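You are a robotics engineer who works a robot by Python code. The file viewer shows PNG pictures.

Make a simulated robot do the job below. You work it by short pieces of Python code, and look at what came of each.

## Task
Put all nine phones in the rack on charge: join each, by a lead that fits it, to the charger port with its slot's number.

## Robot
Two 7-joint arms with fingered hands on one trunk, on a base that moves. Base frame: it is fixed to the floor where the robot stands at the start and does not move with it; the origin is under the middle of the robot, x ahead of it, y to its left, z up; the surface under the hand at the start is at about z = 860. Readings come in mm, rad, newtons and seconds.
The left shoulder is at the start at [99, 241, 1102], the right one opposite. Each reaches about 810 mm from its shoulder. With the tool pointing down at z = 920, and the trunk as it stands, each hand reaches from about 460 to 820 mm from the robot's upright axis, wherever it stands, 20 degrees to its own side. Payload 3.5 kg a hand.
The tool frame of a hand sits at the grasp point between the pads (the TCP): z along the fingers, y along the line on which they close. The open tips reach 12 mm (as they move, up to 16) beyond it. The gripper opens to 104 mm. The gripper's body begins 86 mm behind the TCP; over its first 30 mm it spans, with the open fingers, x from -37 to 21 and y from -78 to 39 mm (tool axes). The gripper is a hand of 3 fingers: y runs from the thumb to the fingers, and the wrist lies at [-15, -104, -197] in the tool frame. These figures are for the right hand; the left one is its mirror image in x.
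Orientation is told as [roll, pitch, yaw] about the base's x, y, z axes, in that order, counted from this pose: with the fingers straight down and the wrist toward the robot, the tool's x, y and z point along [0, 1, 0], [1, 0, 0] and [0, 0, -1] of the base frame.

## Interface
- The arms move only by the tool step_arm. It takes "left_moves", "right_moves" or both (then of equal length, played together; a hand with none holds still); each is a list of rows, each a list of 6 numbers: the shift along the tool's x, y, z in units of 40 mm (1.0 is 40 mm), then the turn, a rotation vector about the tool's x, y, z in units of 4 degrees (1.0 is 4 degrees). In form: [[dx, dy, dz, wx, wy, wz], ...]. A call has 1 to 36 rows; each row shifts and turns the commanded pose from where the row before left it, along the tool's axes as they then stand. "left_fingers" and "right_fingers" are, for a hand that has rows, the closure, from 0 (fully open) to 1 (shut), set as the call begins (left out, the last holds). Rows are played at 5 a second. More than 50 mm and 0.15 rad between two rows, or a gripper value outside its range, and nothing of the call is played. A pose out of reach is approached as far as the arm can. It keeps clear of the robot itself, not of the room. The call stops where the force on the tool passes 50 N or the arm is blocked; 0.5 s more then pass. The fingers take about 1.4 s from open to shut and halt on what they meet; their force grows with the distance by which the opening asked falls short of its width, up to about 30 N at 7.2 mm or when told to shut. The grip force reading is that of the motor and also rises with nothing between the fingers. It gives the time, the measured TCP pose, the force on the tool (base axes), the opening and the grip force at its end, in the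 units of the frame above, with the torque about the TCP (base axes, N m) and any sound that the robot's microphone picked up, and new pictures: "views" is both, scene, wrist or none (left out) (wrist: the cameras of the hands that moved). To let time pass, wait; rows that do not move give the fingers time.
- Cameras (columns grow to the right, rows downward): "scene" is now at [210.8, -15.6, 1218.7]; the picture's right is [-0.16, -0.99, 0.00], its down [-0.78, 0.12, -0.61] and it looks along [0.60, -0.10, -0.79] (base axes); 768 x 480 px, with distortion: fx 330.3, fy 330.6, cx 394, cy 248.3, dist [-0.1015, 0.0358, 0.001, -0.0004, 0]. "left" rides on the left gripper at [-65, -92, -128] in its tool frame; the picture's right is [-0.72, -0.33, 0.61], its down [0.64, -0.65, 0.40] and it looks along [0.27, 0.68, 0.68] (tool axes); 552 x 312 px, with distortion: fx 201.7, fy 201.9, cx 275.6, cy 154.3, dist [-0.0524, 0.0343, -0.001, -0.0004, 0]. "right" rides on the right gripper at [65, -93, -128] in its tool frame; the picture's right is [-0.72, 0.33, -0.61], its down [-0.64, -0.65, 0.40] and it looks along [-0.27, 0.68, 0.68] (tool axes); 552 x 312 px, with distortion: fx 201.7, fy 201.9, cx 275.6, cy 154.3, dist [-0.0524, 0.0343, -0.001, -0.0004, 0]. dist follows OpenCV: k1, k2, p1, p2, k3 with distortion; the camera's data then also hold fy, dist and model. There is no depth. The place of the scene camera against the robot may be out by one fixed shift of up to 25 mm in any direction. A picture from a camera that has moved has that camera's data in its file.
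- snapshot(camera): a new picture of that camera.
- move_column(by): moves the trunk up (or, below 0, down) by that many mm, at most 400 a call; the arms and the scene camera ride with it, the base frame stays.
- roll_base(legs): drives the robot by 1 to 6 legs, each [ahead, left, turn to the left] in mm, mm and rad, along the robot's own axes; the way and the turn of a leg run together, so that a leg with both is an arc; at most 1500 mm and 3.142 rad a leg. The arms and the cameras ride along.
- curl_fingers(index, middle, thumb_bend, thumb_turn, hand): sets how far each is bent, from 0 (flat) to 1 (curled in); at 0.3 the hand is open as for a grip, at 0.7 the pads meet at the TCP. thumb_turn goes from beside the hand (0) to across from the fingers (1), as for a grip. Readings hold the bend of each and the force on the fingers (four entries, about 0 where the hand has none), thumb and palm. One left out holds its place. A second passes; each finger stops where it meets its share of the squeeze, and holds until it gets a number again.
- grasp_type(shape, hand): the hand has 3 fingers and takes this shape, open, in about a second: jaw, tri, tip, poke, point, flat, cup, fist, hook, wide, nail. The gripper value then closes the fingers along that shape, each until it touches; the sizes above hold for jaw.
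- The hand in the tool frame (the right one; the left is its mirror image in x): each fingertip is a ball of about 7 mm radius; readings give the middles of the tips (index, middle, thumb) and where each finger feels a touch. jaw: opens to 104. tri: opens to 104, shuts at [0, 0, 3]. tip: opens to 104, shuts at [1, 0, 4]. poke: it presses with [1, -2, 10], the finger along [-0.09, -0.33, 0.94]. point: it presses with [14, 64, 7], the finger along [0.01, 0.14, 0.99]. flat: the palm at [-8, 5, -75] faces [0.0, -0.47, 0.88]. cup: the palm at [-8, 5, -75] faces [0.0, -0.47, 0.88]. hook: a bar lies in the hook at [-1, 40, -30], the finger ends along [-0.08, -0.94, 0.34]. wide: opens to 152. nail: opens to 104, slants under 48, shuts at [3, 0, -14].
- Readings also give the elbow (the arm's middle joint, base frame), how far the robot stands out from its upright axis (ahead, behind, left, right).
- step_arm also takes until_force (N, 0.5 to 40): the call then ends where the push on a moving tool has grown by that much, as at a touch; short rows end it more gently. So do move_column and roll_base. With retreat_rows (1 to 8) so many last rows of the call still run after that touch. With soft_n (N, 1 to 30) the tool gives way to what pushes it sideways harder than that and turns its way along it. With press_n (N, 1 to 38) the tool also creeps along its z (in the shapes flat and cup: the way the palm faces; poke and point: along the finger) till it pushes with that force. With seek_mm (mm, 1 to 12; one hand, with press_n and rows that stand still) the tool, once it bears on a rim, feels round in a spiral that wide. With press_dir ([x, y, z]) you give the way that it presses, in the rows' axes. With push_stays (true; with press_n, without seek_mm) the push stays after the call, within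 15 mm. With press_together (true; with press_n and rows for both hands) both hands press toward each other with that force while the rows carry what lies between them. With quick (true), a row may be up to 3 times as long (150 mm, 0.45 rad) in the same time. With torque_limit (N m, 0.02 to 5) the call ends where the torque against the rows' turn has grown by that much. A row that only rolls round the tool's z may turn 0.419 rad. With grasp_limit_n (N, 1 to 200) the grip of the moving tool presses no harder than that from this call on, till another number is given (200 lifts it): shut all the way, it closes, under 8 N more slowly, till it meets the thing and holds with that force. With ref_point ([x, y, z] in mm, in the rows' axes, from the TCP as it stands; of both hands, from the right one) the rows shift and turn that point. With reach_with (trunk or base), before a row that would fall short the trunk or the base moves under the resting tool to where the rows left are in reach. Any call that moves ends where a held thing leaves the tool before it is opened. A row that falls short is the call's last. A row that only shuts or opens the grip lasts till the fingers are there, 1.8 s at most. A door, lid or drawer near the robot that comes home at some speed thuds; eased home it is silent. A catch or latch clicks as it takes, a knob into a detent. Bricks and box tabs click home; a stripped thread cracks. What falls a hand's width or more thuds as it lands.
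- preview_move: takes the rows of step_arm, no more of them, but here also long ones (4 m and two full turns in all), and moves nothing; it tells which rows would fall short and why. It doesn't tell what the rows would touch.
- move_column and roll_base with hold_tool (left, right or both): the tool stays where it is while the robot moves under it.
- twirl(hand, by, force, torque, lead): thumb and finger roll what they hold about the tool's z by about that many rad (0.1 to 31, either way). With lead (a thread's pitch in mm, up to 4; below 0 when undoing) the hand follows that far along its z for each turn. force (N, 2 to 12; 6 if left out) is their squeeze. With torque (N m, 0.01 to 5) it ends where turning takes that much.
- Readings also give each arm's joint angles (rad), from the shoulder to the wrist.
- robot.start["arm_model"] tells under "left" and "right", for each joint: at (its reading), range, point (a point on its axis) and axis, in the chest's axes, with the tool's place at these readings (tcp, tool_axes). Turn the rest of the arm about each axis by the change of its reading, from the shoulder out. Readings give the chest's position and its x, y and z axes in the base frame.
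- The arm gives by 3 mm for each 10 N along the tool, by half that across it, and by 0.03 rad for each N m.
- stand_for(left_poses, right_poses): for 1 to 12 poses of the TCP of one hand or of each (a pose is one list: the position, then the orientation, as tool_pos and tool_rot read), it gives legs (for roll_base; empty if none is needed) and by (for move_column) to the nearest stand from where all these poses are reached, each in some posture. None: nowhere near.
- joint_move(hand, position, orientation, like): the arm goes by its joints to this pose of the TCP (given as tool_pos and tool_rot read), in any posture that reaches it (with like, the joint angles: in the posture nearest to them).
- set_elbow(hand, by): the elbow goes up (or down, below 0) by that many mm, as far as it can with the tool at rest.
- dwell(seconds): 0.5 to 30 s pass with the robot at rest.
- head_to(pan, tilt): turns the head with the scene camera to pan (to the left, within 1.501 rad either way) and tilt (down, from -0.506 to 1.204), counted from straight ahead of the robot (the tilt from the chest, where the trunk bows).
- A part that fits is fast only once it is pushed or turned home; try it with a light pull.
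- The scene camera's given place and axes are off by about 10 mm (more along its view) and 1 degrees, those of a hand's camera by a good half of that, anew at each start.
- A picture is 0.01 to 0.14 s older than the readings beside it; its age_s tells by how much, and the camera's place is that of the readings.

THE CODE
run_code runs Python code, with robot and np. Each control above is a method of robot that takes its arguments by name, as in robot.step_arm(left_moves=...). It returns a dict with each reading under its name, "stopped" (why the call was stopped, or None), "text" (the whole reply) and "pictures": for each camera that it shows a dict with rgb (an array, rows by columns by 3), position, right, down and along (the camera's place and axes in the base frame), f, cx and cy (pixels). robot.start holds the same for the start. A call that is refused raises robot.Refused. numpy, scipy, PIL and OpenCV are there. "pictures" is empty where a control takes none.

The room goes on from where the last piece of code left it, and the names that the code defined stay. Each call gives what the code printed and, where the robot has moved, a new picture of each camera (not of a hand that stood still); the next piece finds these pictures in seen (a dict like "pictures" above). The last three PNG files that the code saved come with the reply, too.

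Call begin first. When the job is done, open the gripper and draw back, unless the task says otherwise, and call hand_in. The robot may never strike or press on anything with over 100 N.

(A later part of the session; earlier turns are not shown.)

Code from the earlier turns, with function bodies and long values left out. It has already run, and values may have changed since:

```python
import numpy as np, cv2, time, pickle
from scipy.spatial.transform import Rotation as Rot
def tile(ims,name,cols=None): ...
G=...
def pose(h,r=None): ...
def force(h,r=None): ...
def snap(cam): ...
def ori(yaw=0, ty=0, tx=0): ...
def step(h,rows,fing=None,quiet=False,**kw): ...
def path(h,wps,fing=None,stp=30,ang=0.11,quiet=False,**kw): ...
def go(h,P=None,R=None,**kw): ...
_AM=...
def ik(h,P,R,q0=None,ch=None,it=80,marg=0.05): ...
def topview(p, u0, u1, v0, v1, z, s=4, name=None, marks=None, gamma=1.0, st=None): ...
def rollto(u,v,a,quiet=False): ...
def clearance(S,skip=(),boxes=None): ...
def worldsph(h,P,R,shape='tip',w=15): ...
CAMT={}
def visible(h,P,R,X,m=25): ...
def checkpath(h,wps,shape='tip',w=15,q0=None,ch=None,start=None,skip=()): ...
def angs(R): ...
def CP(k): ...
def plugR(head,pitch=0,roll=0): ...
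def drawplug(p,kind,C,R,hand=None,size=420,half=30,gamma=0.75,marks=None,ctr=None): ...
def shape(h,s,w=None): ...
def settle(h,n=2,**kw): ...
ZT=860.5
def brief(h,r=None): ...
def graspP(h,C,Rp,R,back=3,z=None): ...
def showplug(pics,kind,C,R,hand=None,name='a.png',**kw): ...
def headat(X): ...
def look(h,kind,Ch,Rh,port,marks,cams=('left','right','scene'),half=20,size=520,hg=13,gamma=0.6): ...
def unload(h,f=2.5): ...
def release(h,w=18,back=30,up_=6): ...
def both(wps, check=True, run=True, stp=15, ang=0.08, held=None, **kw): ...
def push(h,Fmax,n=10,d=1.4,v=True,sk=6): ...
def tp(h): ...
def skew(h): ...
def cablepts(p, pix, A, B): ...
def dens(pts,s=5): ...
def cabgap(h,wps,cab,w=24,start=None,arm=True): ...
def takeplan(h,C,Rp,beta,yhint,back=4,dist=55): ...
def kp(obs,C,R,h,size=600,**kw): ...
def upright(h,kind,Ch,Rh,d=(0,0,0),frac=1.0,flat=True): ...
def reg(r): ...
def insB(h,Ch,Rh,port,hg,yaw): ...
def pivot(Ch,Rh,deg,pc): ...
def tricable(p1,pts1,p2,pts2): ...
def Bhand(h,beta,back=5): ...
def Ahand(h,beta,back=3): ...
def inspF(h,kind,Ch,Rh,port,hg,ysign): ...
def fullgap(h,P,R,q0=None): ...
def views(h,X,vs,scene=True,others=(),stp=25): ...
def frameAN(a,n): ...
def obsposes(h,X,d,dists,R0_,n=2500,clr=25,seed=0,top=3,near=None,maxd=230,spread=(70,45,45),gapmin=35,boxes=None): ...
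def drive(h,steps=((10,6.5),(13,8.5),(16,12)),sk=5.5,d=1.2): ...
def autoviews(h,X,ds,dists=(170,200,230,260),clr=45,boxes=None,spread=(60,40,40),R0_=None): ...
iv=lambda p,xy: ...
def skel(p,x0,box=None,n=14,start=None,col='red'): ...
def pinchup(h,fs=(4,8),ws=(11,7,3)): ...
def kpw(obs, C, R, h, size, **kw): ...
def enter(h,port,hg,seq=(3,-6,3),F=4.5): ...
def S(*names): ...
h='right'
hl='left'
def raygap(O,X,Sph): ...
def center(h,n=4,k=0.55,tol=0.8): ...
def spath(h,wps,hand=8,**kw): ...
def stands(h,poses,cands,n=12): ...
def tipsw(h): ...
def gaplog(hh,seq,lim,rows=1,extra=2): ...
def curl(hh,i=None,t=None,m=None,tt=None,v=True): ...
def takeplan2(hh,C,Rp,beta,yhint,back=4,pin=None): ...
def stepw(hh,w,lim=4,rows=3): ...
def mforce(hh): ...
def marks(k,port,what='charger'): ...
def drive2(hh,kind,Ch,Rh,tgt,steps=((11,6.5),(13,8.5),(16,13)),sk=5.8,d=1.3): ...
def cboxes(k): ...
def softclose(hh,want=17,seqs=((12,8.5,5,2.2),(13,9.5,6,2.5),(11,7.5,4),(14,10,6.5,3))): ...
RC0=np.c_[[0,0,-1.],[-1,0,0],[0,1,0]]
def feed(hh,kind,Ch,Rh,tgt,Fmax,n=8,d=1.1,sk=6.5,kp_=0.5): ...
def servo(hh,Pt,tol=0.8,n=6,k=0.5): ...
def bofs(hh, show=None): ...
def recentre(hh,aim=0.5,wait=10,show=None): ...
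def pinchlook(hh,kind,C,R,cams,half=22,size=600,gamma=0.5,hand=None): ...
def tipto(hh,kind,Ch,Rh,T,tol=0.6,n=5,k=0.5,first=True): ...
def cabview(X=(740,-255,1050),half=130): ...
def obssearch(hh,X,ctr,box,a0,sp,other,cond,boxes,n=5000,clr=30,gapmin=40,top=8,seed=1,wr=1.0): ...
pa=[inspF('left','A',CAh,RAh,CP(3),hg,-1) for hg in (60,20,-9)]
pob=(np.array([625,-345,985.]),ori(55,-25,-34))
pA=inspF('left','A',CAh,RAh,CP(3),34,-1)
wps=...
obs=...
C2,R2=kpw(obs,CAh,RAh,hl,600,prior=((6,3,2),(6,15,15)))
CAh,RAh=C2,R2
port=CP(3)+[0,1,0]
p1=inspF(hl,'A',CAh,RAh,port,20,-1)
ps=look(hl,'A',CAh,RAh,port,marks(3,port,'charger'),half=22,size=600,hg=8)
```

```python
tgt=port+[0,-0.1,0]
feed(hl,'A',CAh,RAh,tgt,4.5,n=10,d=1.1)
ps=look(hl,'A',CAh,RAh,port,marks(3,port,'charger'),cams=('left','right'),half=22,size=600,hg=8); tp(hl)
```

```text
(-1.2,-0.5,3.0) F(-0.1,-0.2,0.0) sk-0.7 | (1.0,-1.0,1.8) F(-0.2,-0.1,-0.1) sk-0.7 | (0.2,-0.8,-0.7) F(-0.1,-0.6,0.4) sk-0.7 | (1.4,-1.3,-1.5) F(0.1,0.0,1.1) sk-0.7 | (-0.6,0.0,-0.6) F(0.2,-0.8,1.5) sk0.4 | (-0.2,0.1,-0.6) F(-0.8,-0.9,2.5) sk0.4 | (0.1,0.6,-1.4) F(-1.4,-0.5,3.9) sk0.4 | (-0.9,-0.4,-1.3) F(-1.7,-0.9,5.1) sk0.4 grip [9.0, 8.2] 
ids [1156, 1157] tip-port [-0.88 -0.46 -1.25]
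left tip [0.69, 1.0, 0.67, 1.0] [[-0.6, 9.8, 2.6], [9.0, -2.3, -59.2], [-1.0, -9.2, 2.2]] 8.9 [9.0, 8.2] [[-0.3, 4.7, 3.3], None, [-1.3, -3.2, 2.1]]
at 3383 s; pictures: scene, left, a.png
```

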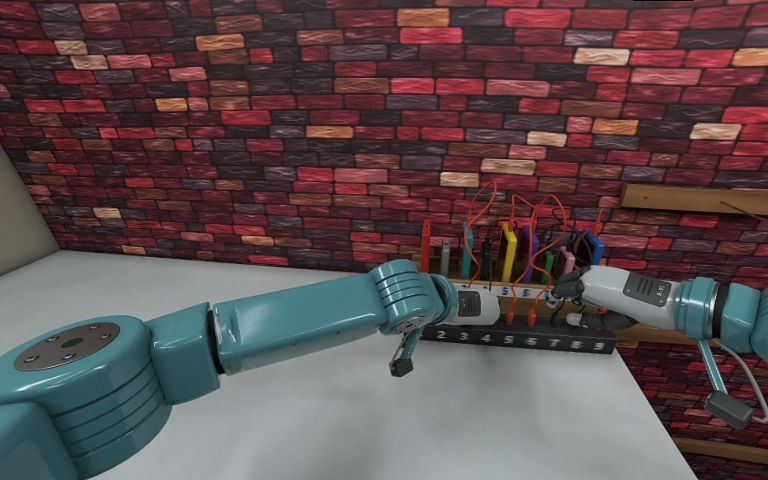

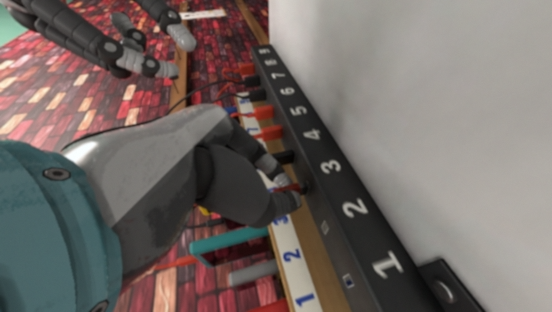

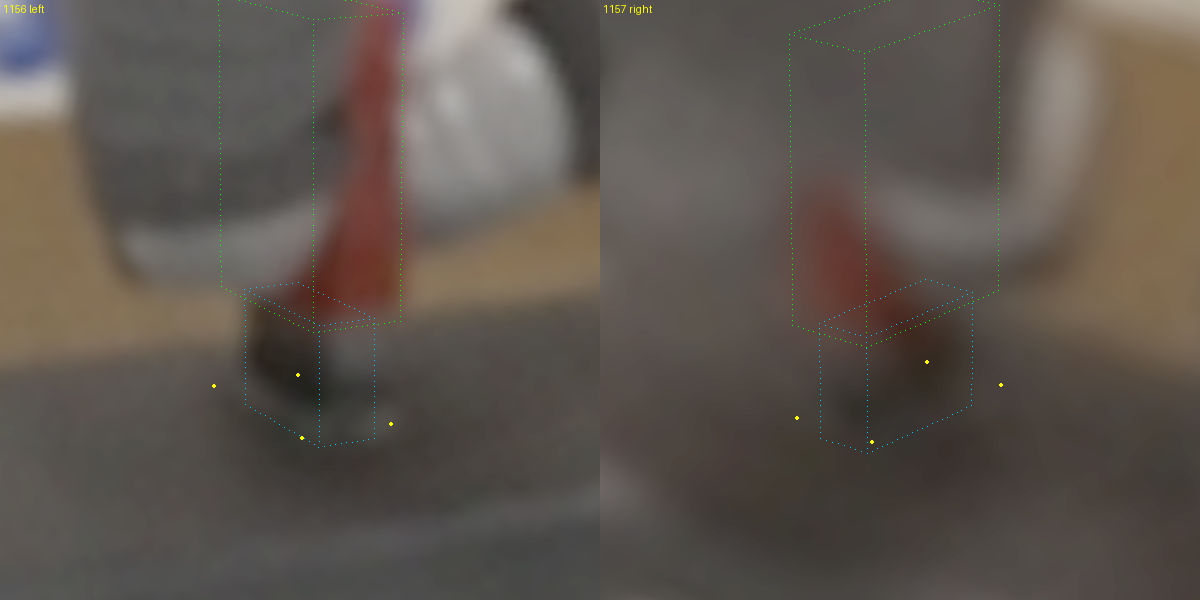

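```python
tgt=port+[-0.8,-0.4,0]
ok=drive2(hl,'A',CAh,RAh,tgt,steps=((13,8.5),))
ps=look(hl,'A',CAh,RAh,port,marks(3,port,'charger'),cams=('left','right'),half=22,size=600,hg=8); tp(hl)
```

```text
(0.2,0.5,-3.5) F(-1.7,-0.5,5.3) sk-0.2 | (-0.2,0.4,-3.9) F(-2.0,-0.3,6.4) sk-0.2 | (-0.4,0.2,-3.3) F(-1.9,-0.8,7.9) sk-1.1 | (-0.3,0.5,-4.9) F(-1.6,-0.6,8.5) sk-1.4 | (-0.8,-1.3,-5.1) F(-2.1,-0.0,9.4) sk-1.0 grip [11.7, 12.0] 
ids [1158, 1159] tip-port [-1.56 -1.74 -5.13]
left tip [0.69, 1.0, 0.68, 1.0] [[-0.6, 9.8, 2.6], [9.0, -2.3, -59.2], [0.4, -8.7, 1.9]] 7.9 [11.7, 12.0] [[-1.2, 5.5, 3.3], None, [-0.4, -3.4, 1.8]]
at 3389 s; pictures: scene, left, a.png
```

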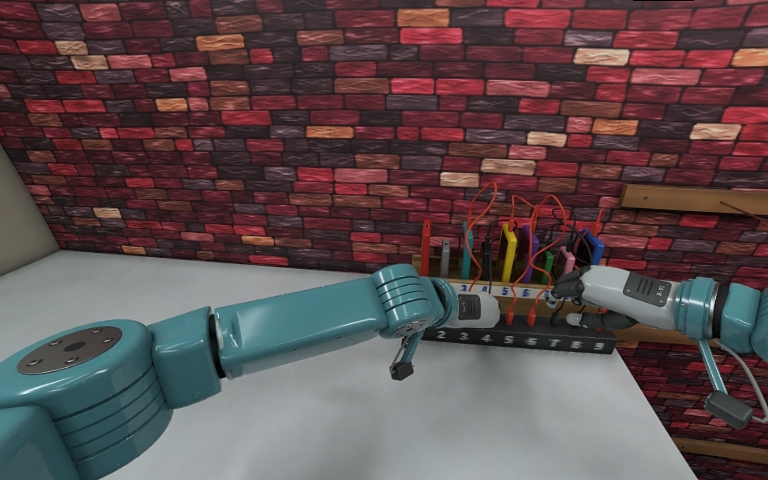

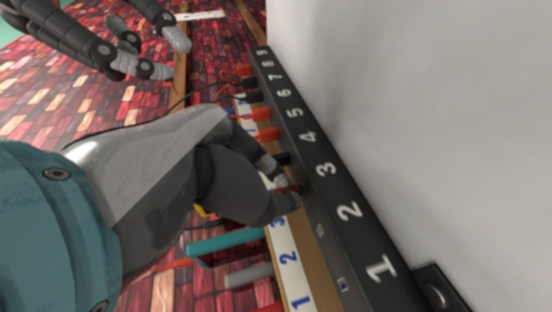

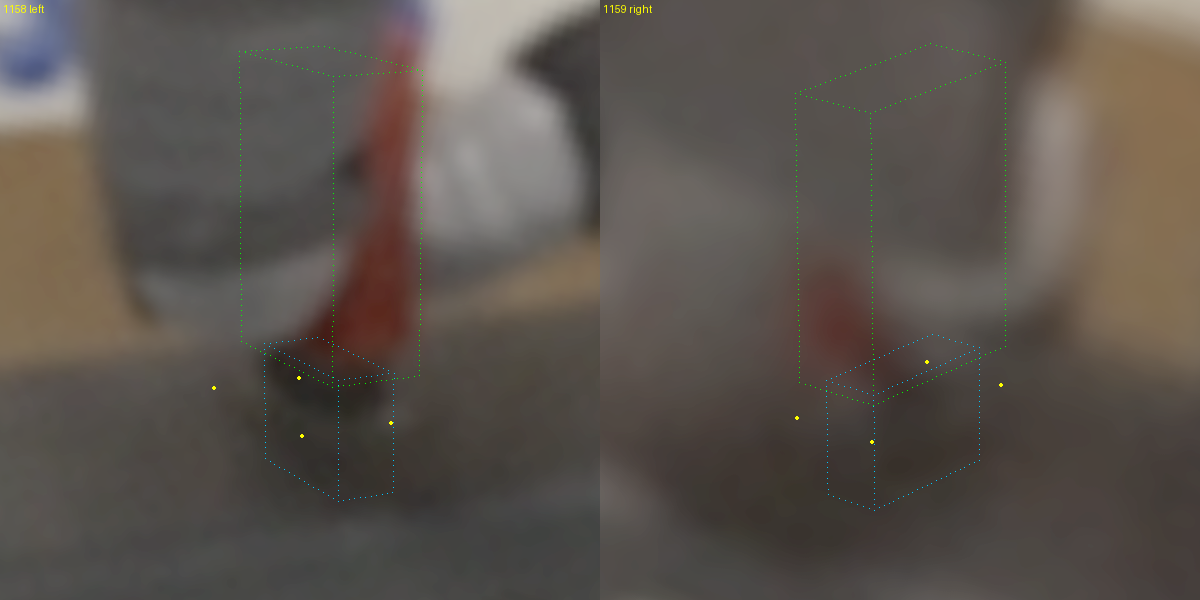

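```python
tgt=port+[-1.4,-0.6,0]
ok=drive2(hl,'A',CAh,RAh,tgt,steps=((16,12),))
ps=look(hl,'A',CAh,RAh,port,marks(3,port,'charger'),cams=('left','right'),half=22,size=600,hg=8); tp(hl)
```

```text
(0.0,-1.1,-5.5) F(-2.6,-0.4,10.4) sk-0.2 | (0.5,0.5,-6.5) F(-2.4,-1.3,10.3) sk-0.2 | (0.5,-0.7,-8.6) F(-2.2,-1.0,9.9) sk-0.2['heard: snap'] grip [15.2, 14.0] 
ids [1160, 1161] tip-port [-0.94 -1.3  -8.64]
left tip [0.7, 1.0, 0.68, 1.0] [[-0.6, 9.8, 2.6], [9.0, -2.3, -59.2], [-0.4, -8.2, 1.7]] 7.8 [15.2, 14.0] [[-1.0, 5.0, 2.9], None, [-0.6, -2.8, 2.5]]
at 3392 s; pictures: scene, left, a.png
```

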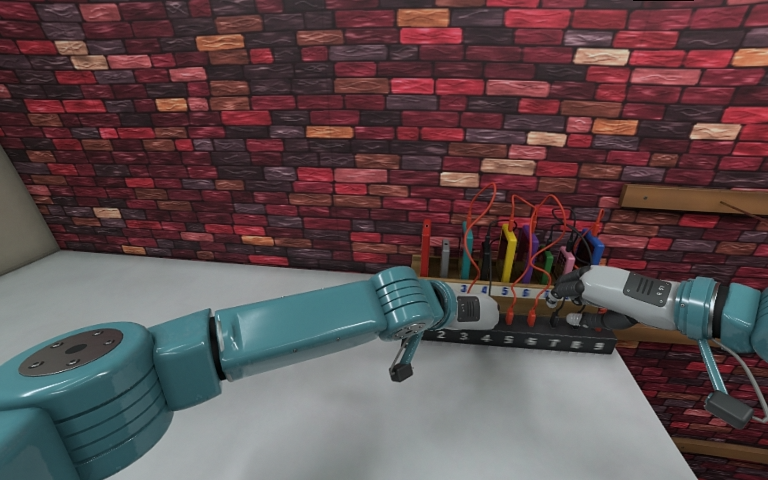

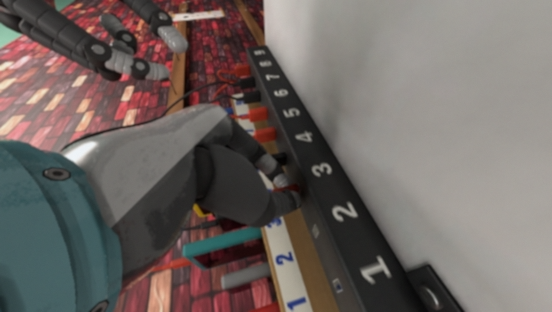

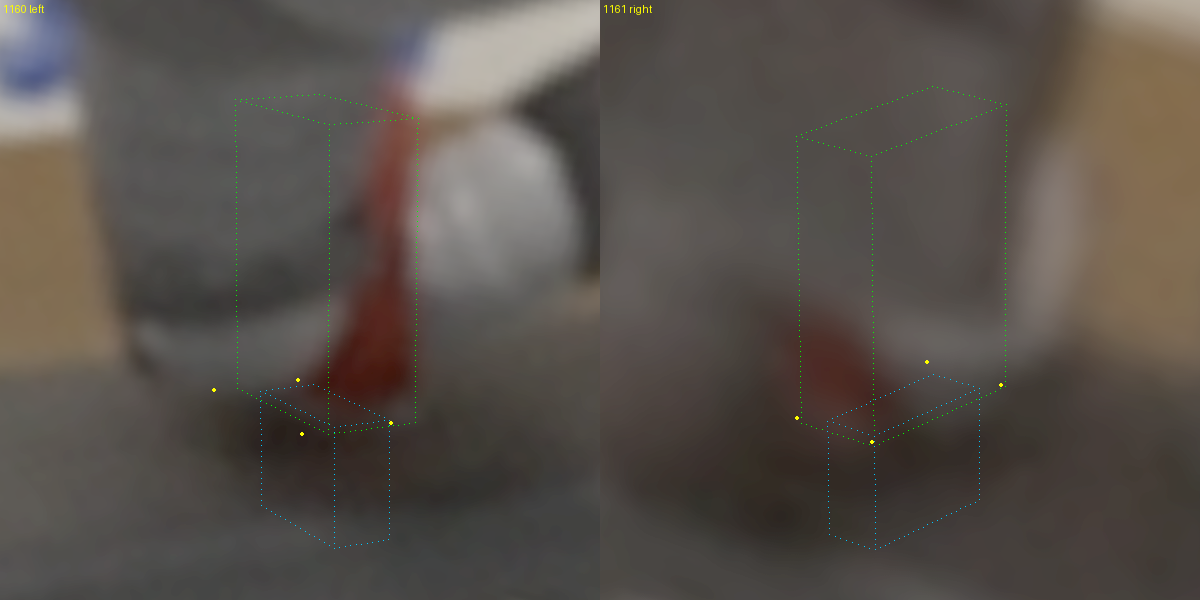

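```python
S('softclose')
unload(hl); stepw(hl,15,lim=6)
P,R=pose(hl); Xp=port+[0,0,13.5]  # pinch point on the plug
Pn=Xp-R@np.array([-0.5,0,3.]); print(P,Pn)
go(hl,Pn,R,stp=3,until_force=3); servo(hl,Pn,tol=0.8)
for w in (9,5.5,2.2): stepw(hl,w)
for f in (7,10,13,16): step(hl,[[0]*6]*3,fing=1.0,grasp_limit_n=f,quiet=True)
tp(hl); print(force(hl))
push(hl,13,n=10,d=1.3)
ps=[snap(c) for c in ('left','right')]
tile([drawplug(q,None,port+[0,0,10],RC0,None,half=22,size=600,marks=marks(3,port,'charger'),gamma=0.55) for q in ps],'a.png')
```

```text
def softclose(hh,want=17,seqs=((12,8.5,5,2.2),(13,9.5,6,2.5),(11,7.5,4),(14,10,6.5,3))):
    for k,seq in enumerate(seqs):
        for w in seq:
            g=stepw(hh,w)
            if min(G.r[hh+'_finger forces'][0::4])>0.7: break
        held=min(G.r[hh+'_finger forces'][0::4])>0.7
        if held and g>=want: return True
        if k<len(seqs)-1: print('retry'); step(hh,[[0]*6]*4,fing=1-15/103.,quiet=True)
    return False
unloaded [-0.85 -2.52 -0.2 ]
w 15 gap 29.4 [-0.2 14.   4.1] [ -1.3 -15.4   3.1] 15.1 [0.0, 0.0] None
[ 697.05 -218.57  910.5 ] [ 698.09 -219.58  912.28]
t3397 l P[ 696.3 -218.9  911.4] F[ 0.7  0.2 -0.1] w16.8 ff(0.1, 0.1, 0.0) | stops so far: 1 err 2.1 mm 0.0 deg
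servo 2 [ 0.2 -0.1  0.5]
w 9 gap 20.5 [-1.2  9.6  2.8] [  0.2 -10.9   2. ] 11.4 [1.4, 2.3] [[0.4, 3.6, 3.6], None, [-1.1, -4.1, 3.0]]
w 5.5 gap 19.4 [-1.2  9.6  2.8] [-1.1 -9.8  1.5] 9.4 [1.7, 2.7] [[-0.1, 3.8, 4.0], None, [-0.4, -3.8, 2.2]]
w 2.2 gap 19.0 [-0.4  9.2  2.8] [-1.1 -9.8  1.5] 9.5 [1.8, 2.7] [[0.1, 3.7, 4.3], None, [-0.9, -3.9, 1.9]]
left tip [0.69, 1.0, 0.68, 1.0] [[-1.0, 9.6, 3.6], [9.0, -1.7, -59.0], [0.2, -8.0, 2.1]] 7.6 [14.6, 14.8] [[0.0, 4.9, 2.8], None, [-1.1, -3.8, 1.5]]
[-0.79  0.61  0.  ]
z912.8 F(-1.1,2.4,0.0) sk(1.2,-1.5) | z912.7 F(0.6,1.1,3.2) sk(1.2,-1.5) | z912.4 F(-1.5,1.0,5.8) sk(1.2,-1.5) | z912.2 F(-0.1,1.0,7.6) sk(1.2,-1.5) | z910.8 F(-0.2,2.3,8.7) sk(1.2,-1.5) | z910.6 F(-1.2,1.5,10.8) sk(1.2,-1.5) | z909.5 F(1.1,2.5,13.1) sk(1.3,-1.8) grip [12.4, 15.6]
at 3413 s; pictures: scene, a.png
```

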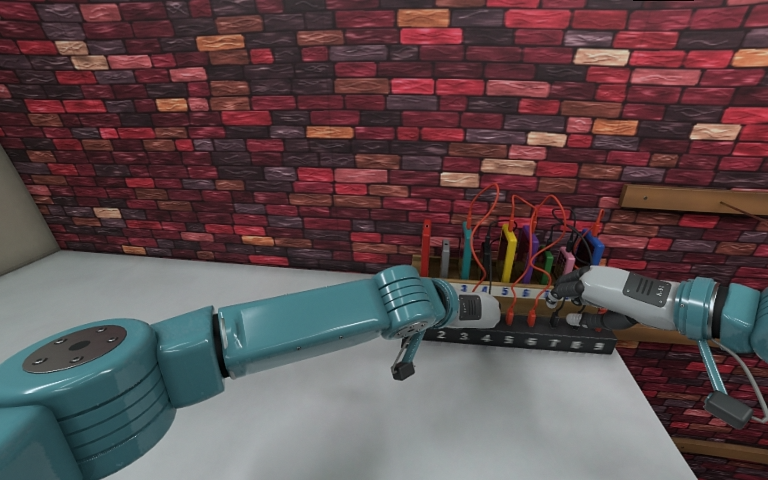

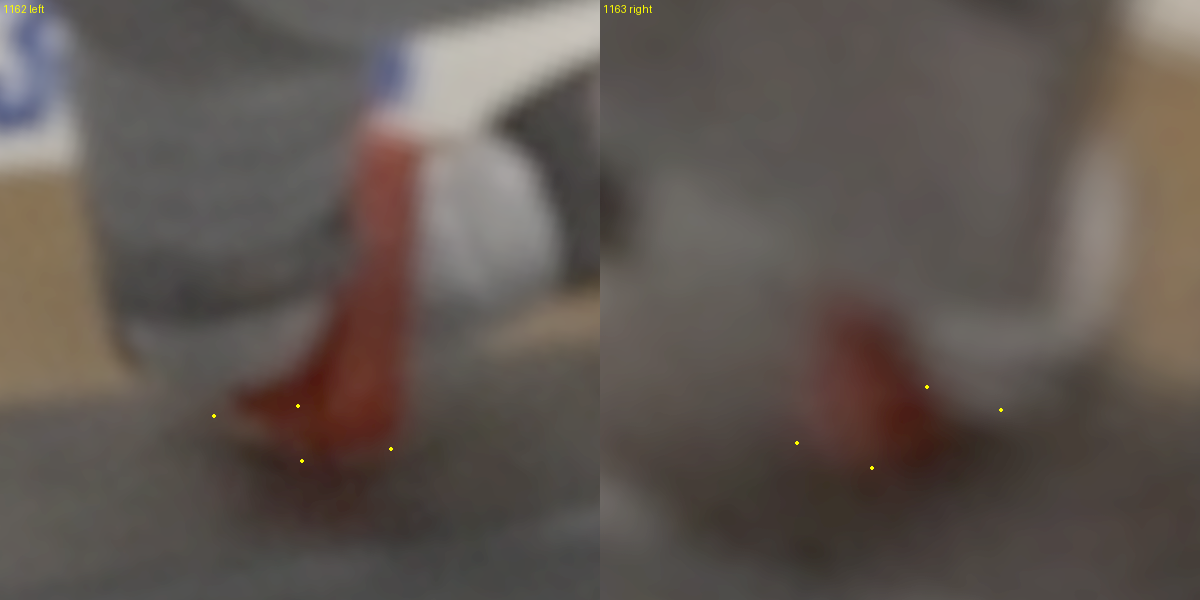

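```python
release(hl,w=18,back=35,up_=4)
P,R=pose(hl); go(hl,P+[-25,0,5],R,stp=8,until_force=3)
ps=[snap(c) for c in ('left','right')]
ims=[]
for k in (3,4,5,6): ims.append(drawplug(ps[0],None,CP(k)+[0,1,10],RC0,None,half=22,size=400,marks=marks(k,CP(k)+[0,1,0],'charger'),gamma=0.55))
for k in (6,7,8,9): ims.append(drawplug(ps[1],None,CP(k)+[0,1,10],RC0,None,half=22,size=400,marks=marks(k,CP(k)+[0,1,0],'charger'),gamma=0.55))
tile(ims,'a.png',4)
```

```text
unloaded [0.24 0.27 1.  ]
t3420 l P[ 671.  -222.1  936.8] F[-0.2  0.1  0.2] w19.8 ff(0.1, 0.0, 0.0) | stops so far: 1 err 1.9 mm 0.0 deg
t3421 l P[ 646.6 -221.6  943.5] F[-0.1 -0.5  0.2] w19.8 ff(0.1, 0.0, 0.1) | stops so far: 1 err 1.9 mm 0.1 deg
at 3421 s; pictures: scene, left, a.png
```

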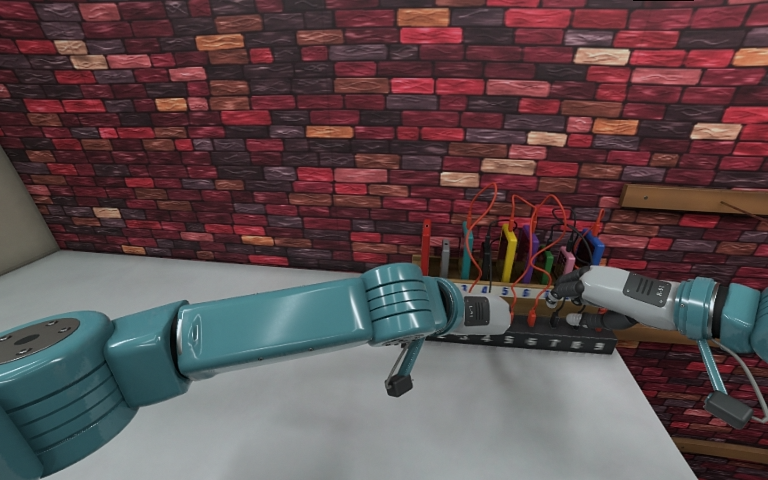

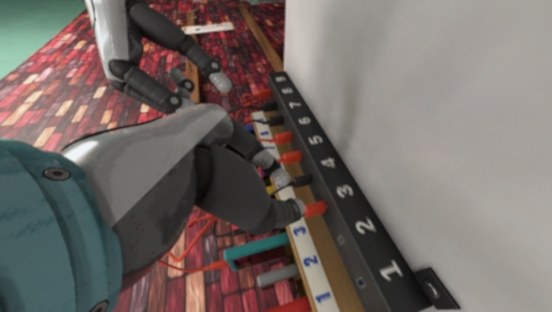

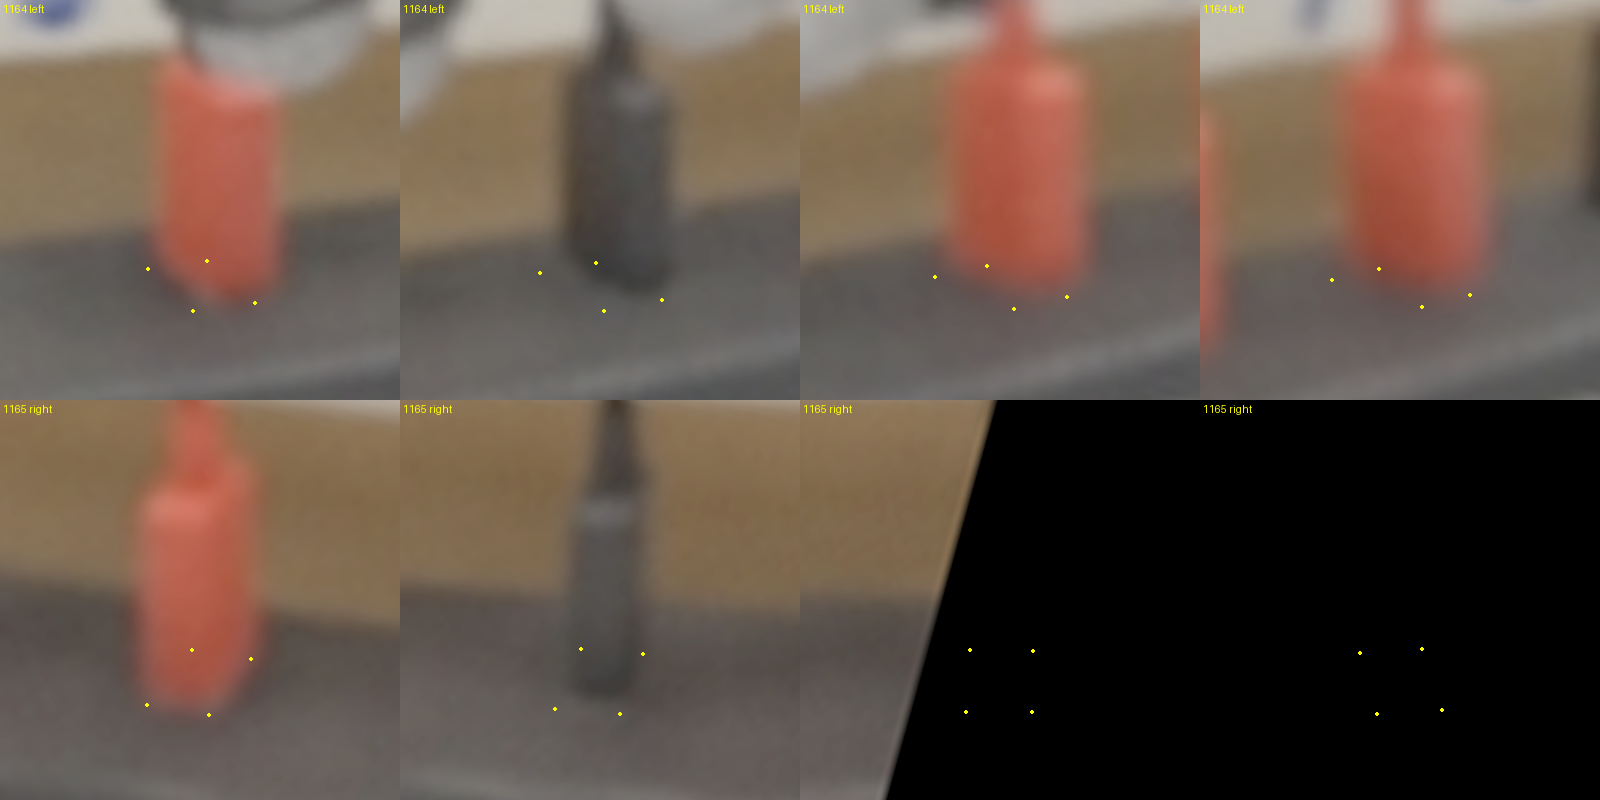

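```python
both([(((580,-170,1020),ori(-60,30,0)),((570,-370,1040),ori(40,-20,-15))),(((540,-40,1080),ori(-20,0,0)),((560,-330,1080),ori(20,0,0)))],stp=25)
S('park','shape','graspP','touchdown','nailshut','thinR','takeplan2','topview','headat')
```

```text
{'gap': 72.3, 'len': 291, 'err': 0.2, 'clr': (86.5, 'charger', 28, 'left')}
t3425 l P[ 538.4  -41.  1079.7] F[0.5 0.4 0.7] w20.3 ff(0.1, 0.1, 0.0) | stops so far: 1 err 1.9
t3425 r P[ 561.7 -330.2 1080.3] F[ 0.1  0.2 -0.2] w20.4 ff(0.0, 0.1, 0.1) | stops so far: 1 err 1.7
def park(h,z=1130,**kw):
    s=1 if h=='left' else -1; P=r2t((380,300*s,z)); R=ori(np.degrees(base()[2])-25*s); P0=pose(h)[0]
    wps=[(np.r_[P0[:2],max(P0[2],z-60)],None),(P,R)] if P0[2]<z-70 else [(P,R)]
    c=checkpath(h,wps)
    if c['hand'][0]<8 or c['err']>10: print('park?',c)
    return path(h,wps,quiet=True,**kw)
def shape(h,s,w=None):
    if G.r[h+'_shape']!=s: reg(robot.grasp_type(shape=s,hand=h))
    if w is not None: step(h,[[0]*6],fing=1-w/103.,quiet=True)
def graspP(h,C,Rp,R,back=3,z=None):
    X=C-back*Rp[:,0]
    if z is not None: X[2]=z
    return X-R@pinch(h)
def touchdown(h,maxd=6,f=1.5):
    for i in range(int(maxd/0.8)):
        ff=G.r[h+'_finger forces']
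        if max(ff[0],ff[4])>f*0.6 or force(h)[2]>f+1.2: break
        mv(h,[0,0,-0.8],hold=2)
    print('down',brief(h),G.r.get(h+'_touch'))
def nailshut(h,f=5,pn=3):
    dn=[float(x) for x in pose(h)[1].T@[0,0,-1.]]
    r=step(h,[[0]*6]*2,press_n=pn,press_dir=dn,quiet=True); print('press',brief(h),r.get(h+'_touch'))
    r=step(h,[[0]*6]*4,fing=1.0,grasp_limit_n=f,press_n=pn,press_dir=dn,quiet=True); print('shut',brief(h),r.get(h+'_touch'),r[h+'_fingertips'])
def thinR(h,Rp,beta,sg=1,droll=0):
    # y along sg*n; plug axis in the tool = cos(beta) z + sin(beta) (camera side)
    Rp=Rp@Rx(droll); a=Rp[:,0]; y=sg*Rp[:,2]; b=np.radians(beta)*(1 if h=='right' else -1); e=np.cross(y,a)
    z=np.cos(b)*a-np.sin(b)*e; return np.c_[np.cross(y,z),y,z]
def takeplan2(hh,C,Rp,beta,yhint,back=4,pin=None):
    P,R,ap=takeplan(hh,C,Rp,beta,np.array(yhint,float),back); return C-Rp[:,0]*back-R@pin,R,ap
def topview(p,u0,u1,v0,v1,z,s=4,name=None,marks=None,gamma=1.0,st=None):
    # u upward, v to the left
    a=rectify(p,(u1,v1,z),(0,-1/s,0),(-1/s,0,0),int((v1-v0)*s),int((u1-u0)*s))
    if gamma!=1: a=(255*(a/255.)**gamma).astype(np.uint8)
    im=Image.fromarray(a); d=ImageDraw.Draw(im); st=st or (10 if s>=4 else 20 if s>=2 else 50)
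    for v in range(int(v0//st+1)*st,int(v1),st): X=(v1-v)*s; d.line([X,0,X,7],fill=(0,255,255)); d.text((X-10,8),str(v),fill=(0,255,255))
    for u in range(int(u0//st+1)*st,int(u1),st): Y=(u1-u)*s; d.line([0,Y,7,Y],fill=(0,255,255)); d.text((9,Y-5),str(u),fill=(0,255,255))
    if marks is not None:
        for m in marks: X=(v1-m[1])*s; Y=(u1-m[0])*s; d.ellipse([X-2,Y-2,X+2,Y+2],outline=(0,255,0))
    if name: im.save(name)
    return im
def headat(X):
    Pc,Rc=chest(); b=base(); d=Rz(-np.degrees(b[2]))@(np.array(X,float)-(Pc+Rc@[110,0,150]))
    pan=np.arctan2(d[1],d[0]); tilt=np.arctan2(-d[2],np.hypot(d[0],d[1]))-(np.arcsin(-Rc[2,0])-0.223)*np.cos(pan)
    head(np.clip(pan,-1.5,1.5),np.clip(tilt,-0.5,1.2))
at 3425 s; pictures: scene, right, left
```

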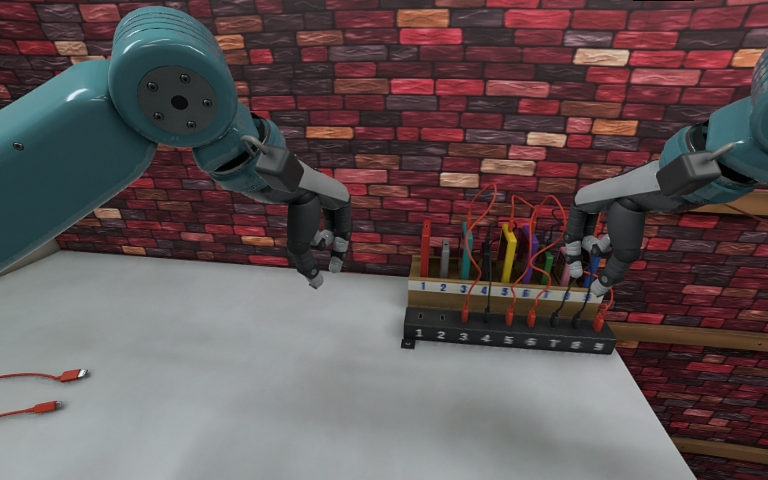

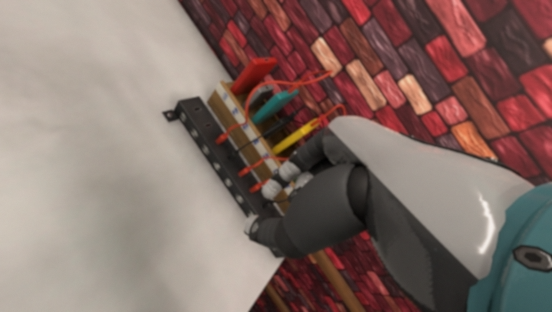

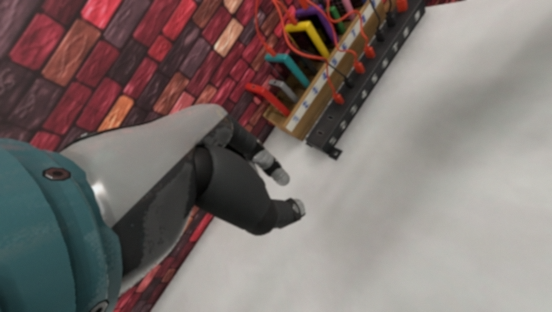

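```python
rollto(20,-195,0.0); rollto(20,200,0.0)
headat((430,470,860))
q=snap('scene')
topview(q,290,600,330,760,ZT+3,s=3,name='a.png',gamma=0.7)
print(brief(h),brief(hl))
```

```text
base [  24.86 -196.34    0.01] None
base [ 19.17 202.6    0.  ] None
t3431 r P[ 513.6  -41.8 1080.8] F[-0.5 -0.1 -0.1] w20.4 ff(0.1, 0.0, 0.0) | stops so far: 1 t3431 l P[ 552.9  246.6 1078.1] F[-0.4 -0.  -0.7] w20.3 ff(0.0, 0.0, 0.0) | stops so far: 1
at 3431 s; pictures: scene, right, left, a.png
```

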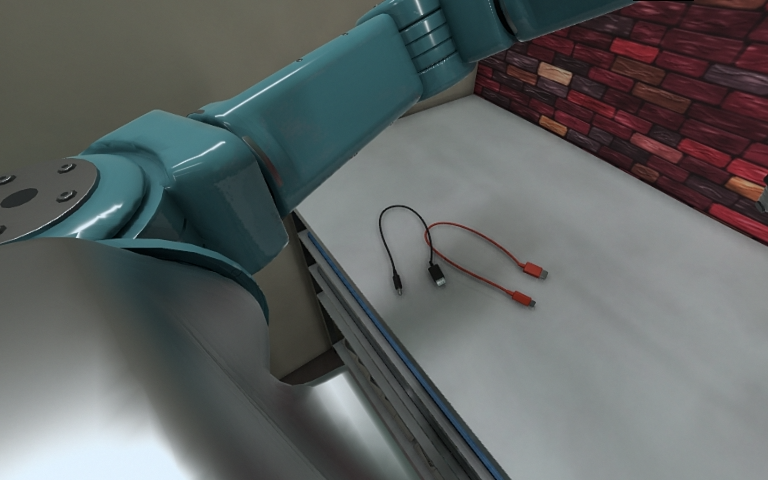

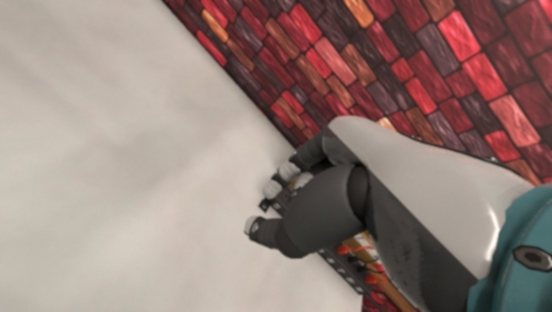

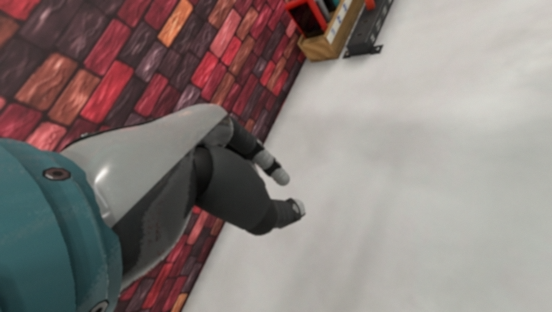

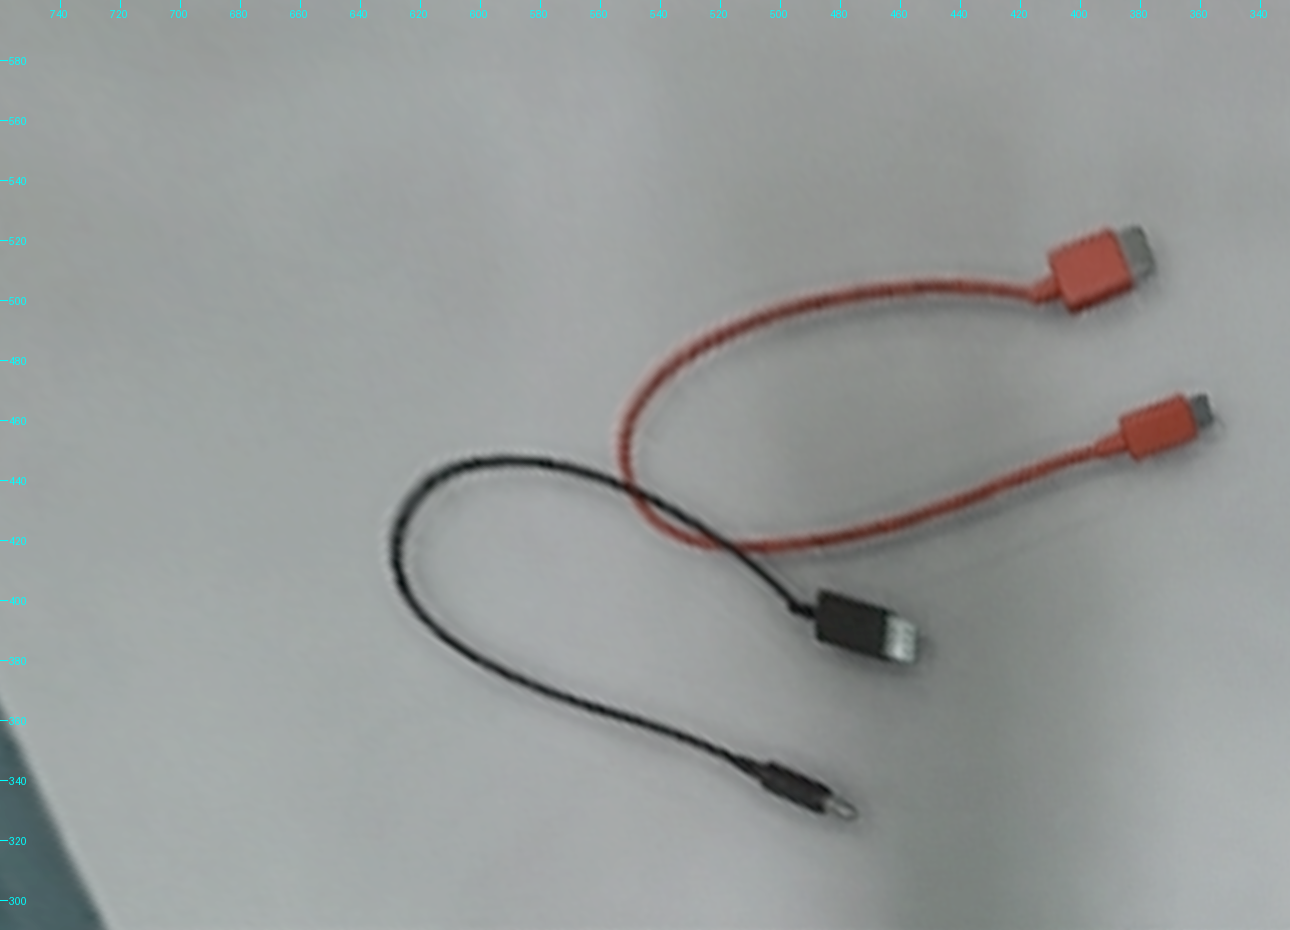

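```python
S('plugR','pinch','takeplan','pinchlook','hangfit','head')
Rg=ori(-26,0,0)
o=stands(hl,[(np.array([338,495,ZT+60]),Rg),(np.array([338,495,ZT+5]),Rg),(np.array([400,420,1100.]),Rg),(np.array([420,380,1240.]),Rg)],[(-90,260,0,0),(-120,300,0,0),(-120,260,0,-60),(-90,200,0,0),(-60,200,0,0)],n=5)
```

```text
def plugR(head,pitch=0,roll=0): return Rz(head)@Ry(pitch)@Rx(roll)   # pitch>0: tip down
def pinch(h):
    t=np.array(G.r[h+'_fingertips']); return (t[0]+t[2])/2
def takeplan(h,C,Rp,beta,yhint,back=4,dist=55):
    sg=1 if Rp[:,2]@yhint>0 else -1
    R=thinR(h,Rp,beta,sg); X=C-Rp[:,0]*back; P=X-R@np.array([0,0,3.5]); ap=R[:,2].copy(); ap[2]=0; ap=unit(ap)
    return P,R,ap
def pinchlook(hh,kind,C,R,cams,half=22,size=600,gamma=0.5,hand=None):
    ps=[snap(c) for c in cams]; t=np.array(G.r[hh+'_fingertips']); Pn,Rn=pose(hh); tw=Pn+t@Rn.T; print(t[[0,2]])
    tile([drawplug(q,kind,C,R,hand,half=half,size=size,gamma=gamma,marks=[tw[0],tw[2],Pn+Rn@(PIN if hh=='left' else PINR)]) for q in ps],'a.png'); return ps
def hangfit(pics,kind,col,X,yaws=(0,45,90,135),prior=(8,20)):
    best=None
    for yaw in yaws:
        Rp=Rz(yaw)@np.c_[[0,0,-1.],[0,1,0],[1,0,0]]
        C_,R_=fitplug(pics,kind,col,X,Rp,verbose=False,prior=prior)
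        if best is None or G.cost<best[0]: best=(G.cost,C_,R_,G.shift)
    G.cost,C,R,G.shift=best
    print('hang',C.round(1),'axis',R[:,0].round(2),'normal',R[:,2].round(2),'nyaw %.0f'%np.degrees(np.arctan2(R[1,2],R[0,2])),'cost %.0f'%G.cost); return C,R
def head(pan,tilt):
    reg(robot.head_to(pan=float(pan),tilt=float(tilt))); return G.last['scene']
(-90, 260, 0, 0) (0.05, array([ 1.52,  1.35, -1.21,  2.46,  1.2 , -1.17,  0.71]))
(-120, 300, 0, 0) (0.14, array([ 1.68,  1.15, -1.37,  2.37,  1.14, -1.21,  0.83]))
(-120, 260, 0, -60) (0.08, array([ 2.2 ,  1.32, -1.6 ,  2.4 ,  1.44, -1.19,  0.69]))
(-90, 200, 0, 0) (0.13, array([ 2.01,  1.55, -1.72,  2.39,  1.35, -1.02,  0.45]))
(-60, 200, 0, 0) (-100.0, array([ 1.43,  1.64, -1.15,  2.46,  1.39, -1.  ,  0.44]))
at 3431 s; pictures: none, as the robot has not moved
```

```python
o=stands(hl,[(np.array([338,495,ZT+60]),Rg),(np.array([338,495,ZT+5]),Rg),(np.array([360,440,1100.]),Rg),(np.array([380,400,1240.]),Rg)],[(-180,300,0,0)],n=5)
rollto(-180,300,0)
shape(hl,'nail',20)
wps=[((338,495,1000),Rg),((338,495,ZT+45),Rg)]
print(checkpath(hl,wps,shape='nail'))
path(hl,wps); headat((338,495,860)); settle(hl,2)
ps=[snap('left'),snap('scene')]
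tile([topview(q,305,375,460,530,ZT+3.5,s=9,gamma=0.6) for q in ps],'a.png',2)
print(G.r['left_fingertips'])
```

```text
(-180, 300, 0, 0) (0.15, array([ 1.34,  0.96, -0.97,  2.13,  1.1 , -1.36,  0.6 ]))
base [-178.69  298.98   -0.  ] None
{'hand': (53.0, 'table', 29), 'arm': (44.5, 'lwall', 6), 'err': np.float64(0.0), 'jump': np.float64(0.07), 'q': array([ 1.39,  1.  , -1.11,  2.14,  1.08, -1.25,  0.64])}
t3439 l P[340.4 494.  906.9] F[-0.2  0.4 -0.2] w19.7 ff(0.0, 0.0, 0.1) | stops so far: 1 err 2.9 mm 0.3 deg
[[-2.3, 18.4, -11.8], [9.5, -4.1, -46.8], [-2.8, -18.5, -15.3]]
at 3442 s; pictures: scene, right, left, a.png
```

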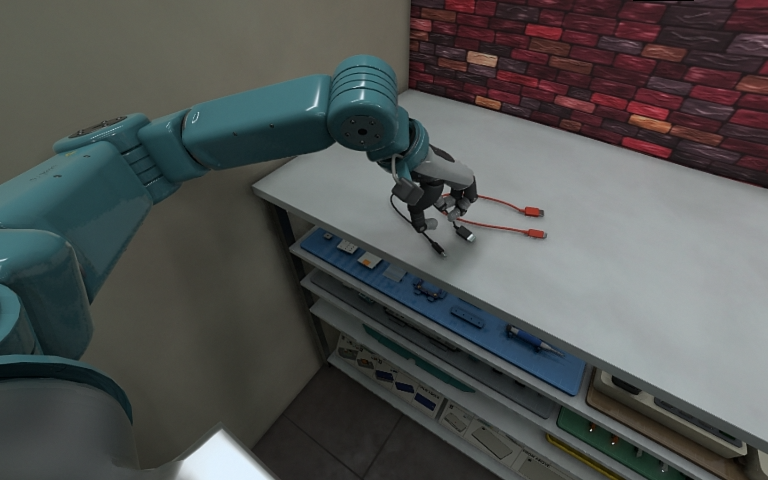

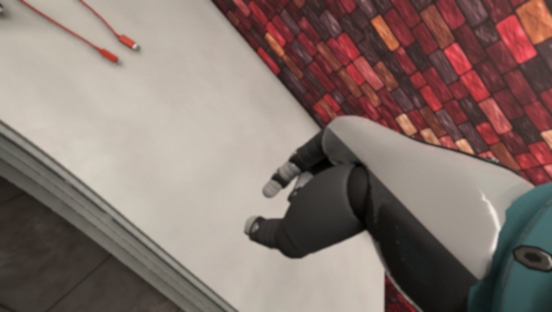

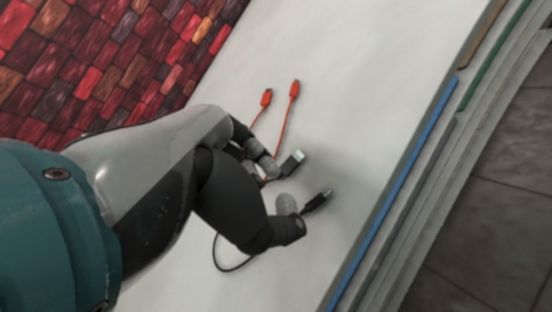

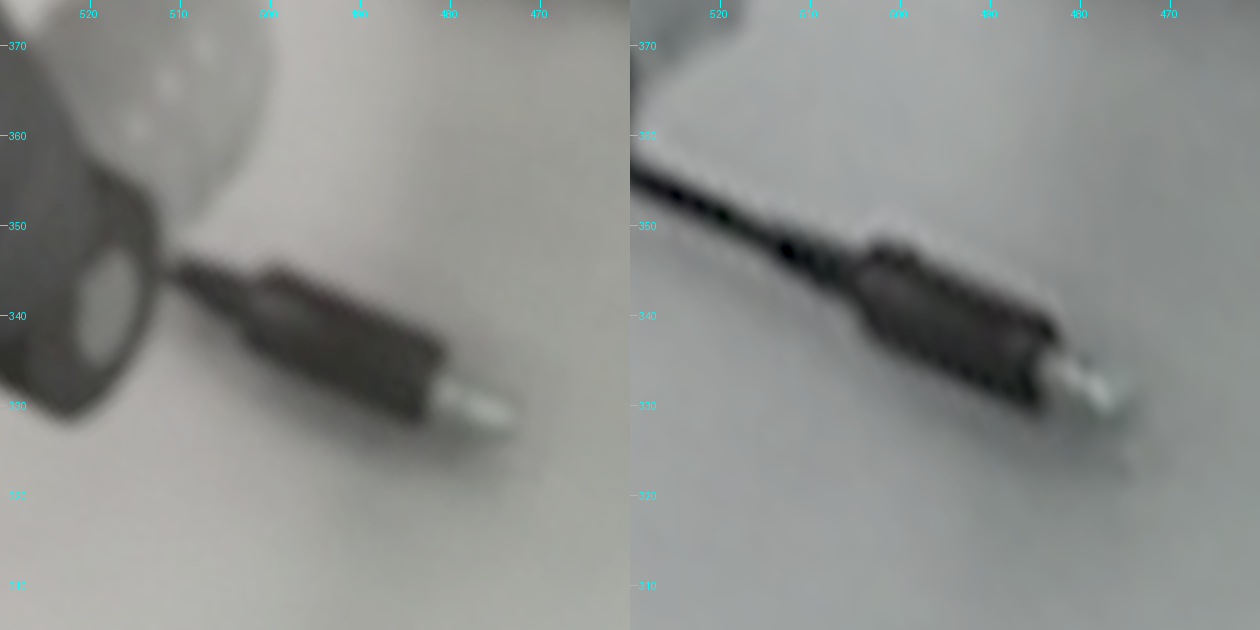

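```python
Cb=np.array([337.4,492.3,ZT+3.5]); Rp=plugR(-115); Rg=ori(-25,0,0)
shape(hl,'nail',17)
Pg=graspP(hl,Cb,Rp,Rg,back=2,z=ZT+13); print(Pg,G.r['left_fingertips'])
go(hl,Pg+[0,0,12],Rg,stp=6,quiet=True); servo(hl,Pg+[0,0,12]); go(hl,Pg,Rg,stp=3,until_force=3); servo(hl,Pg)
ps=[snap('left'),snap('scene')]
t=np.array(G.r['left_fingertips']); Pn,Rn=pose(hl); tw=Pn+t@Rn.T; print(tw[[0,2]])
tile([topview(q,305,375,460,530,ZT+3.5,s=9,gamma=0.6,marks=[tw[0],tw[2],(tw[0]+tw[2])/2]) for q in ps],'a.png',2)
```

```text
[339.44 496.31 858.65] [[-2.5, 14.6, -13.6], [9.0, -3.6, -47.7], [-2.5, -14.9, -16.1]]
servo 5 [ 0.   1.  -1.4]
t3451 l P[340.7 495.9 858.8] F[0.  0.6 0.3] w17.2 ff(0.0, 0.1, 0.0) | stops so far: 1 err 1.4 mm 0.3 deg
servo 5 [ 0.1 -0.5 -0.1]
[[353.62 486.66 872.29]
 [324.79 501.27 874.02]]
at 3456 s; pictures: scene, left, a.png
```

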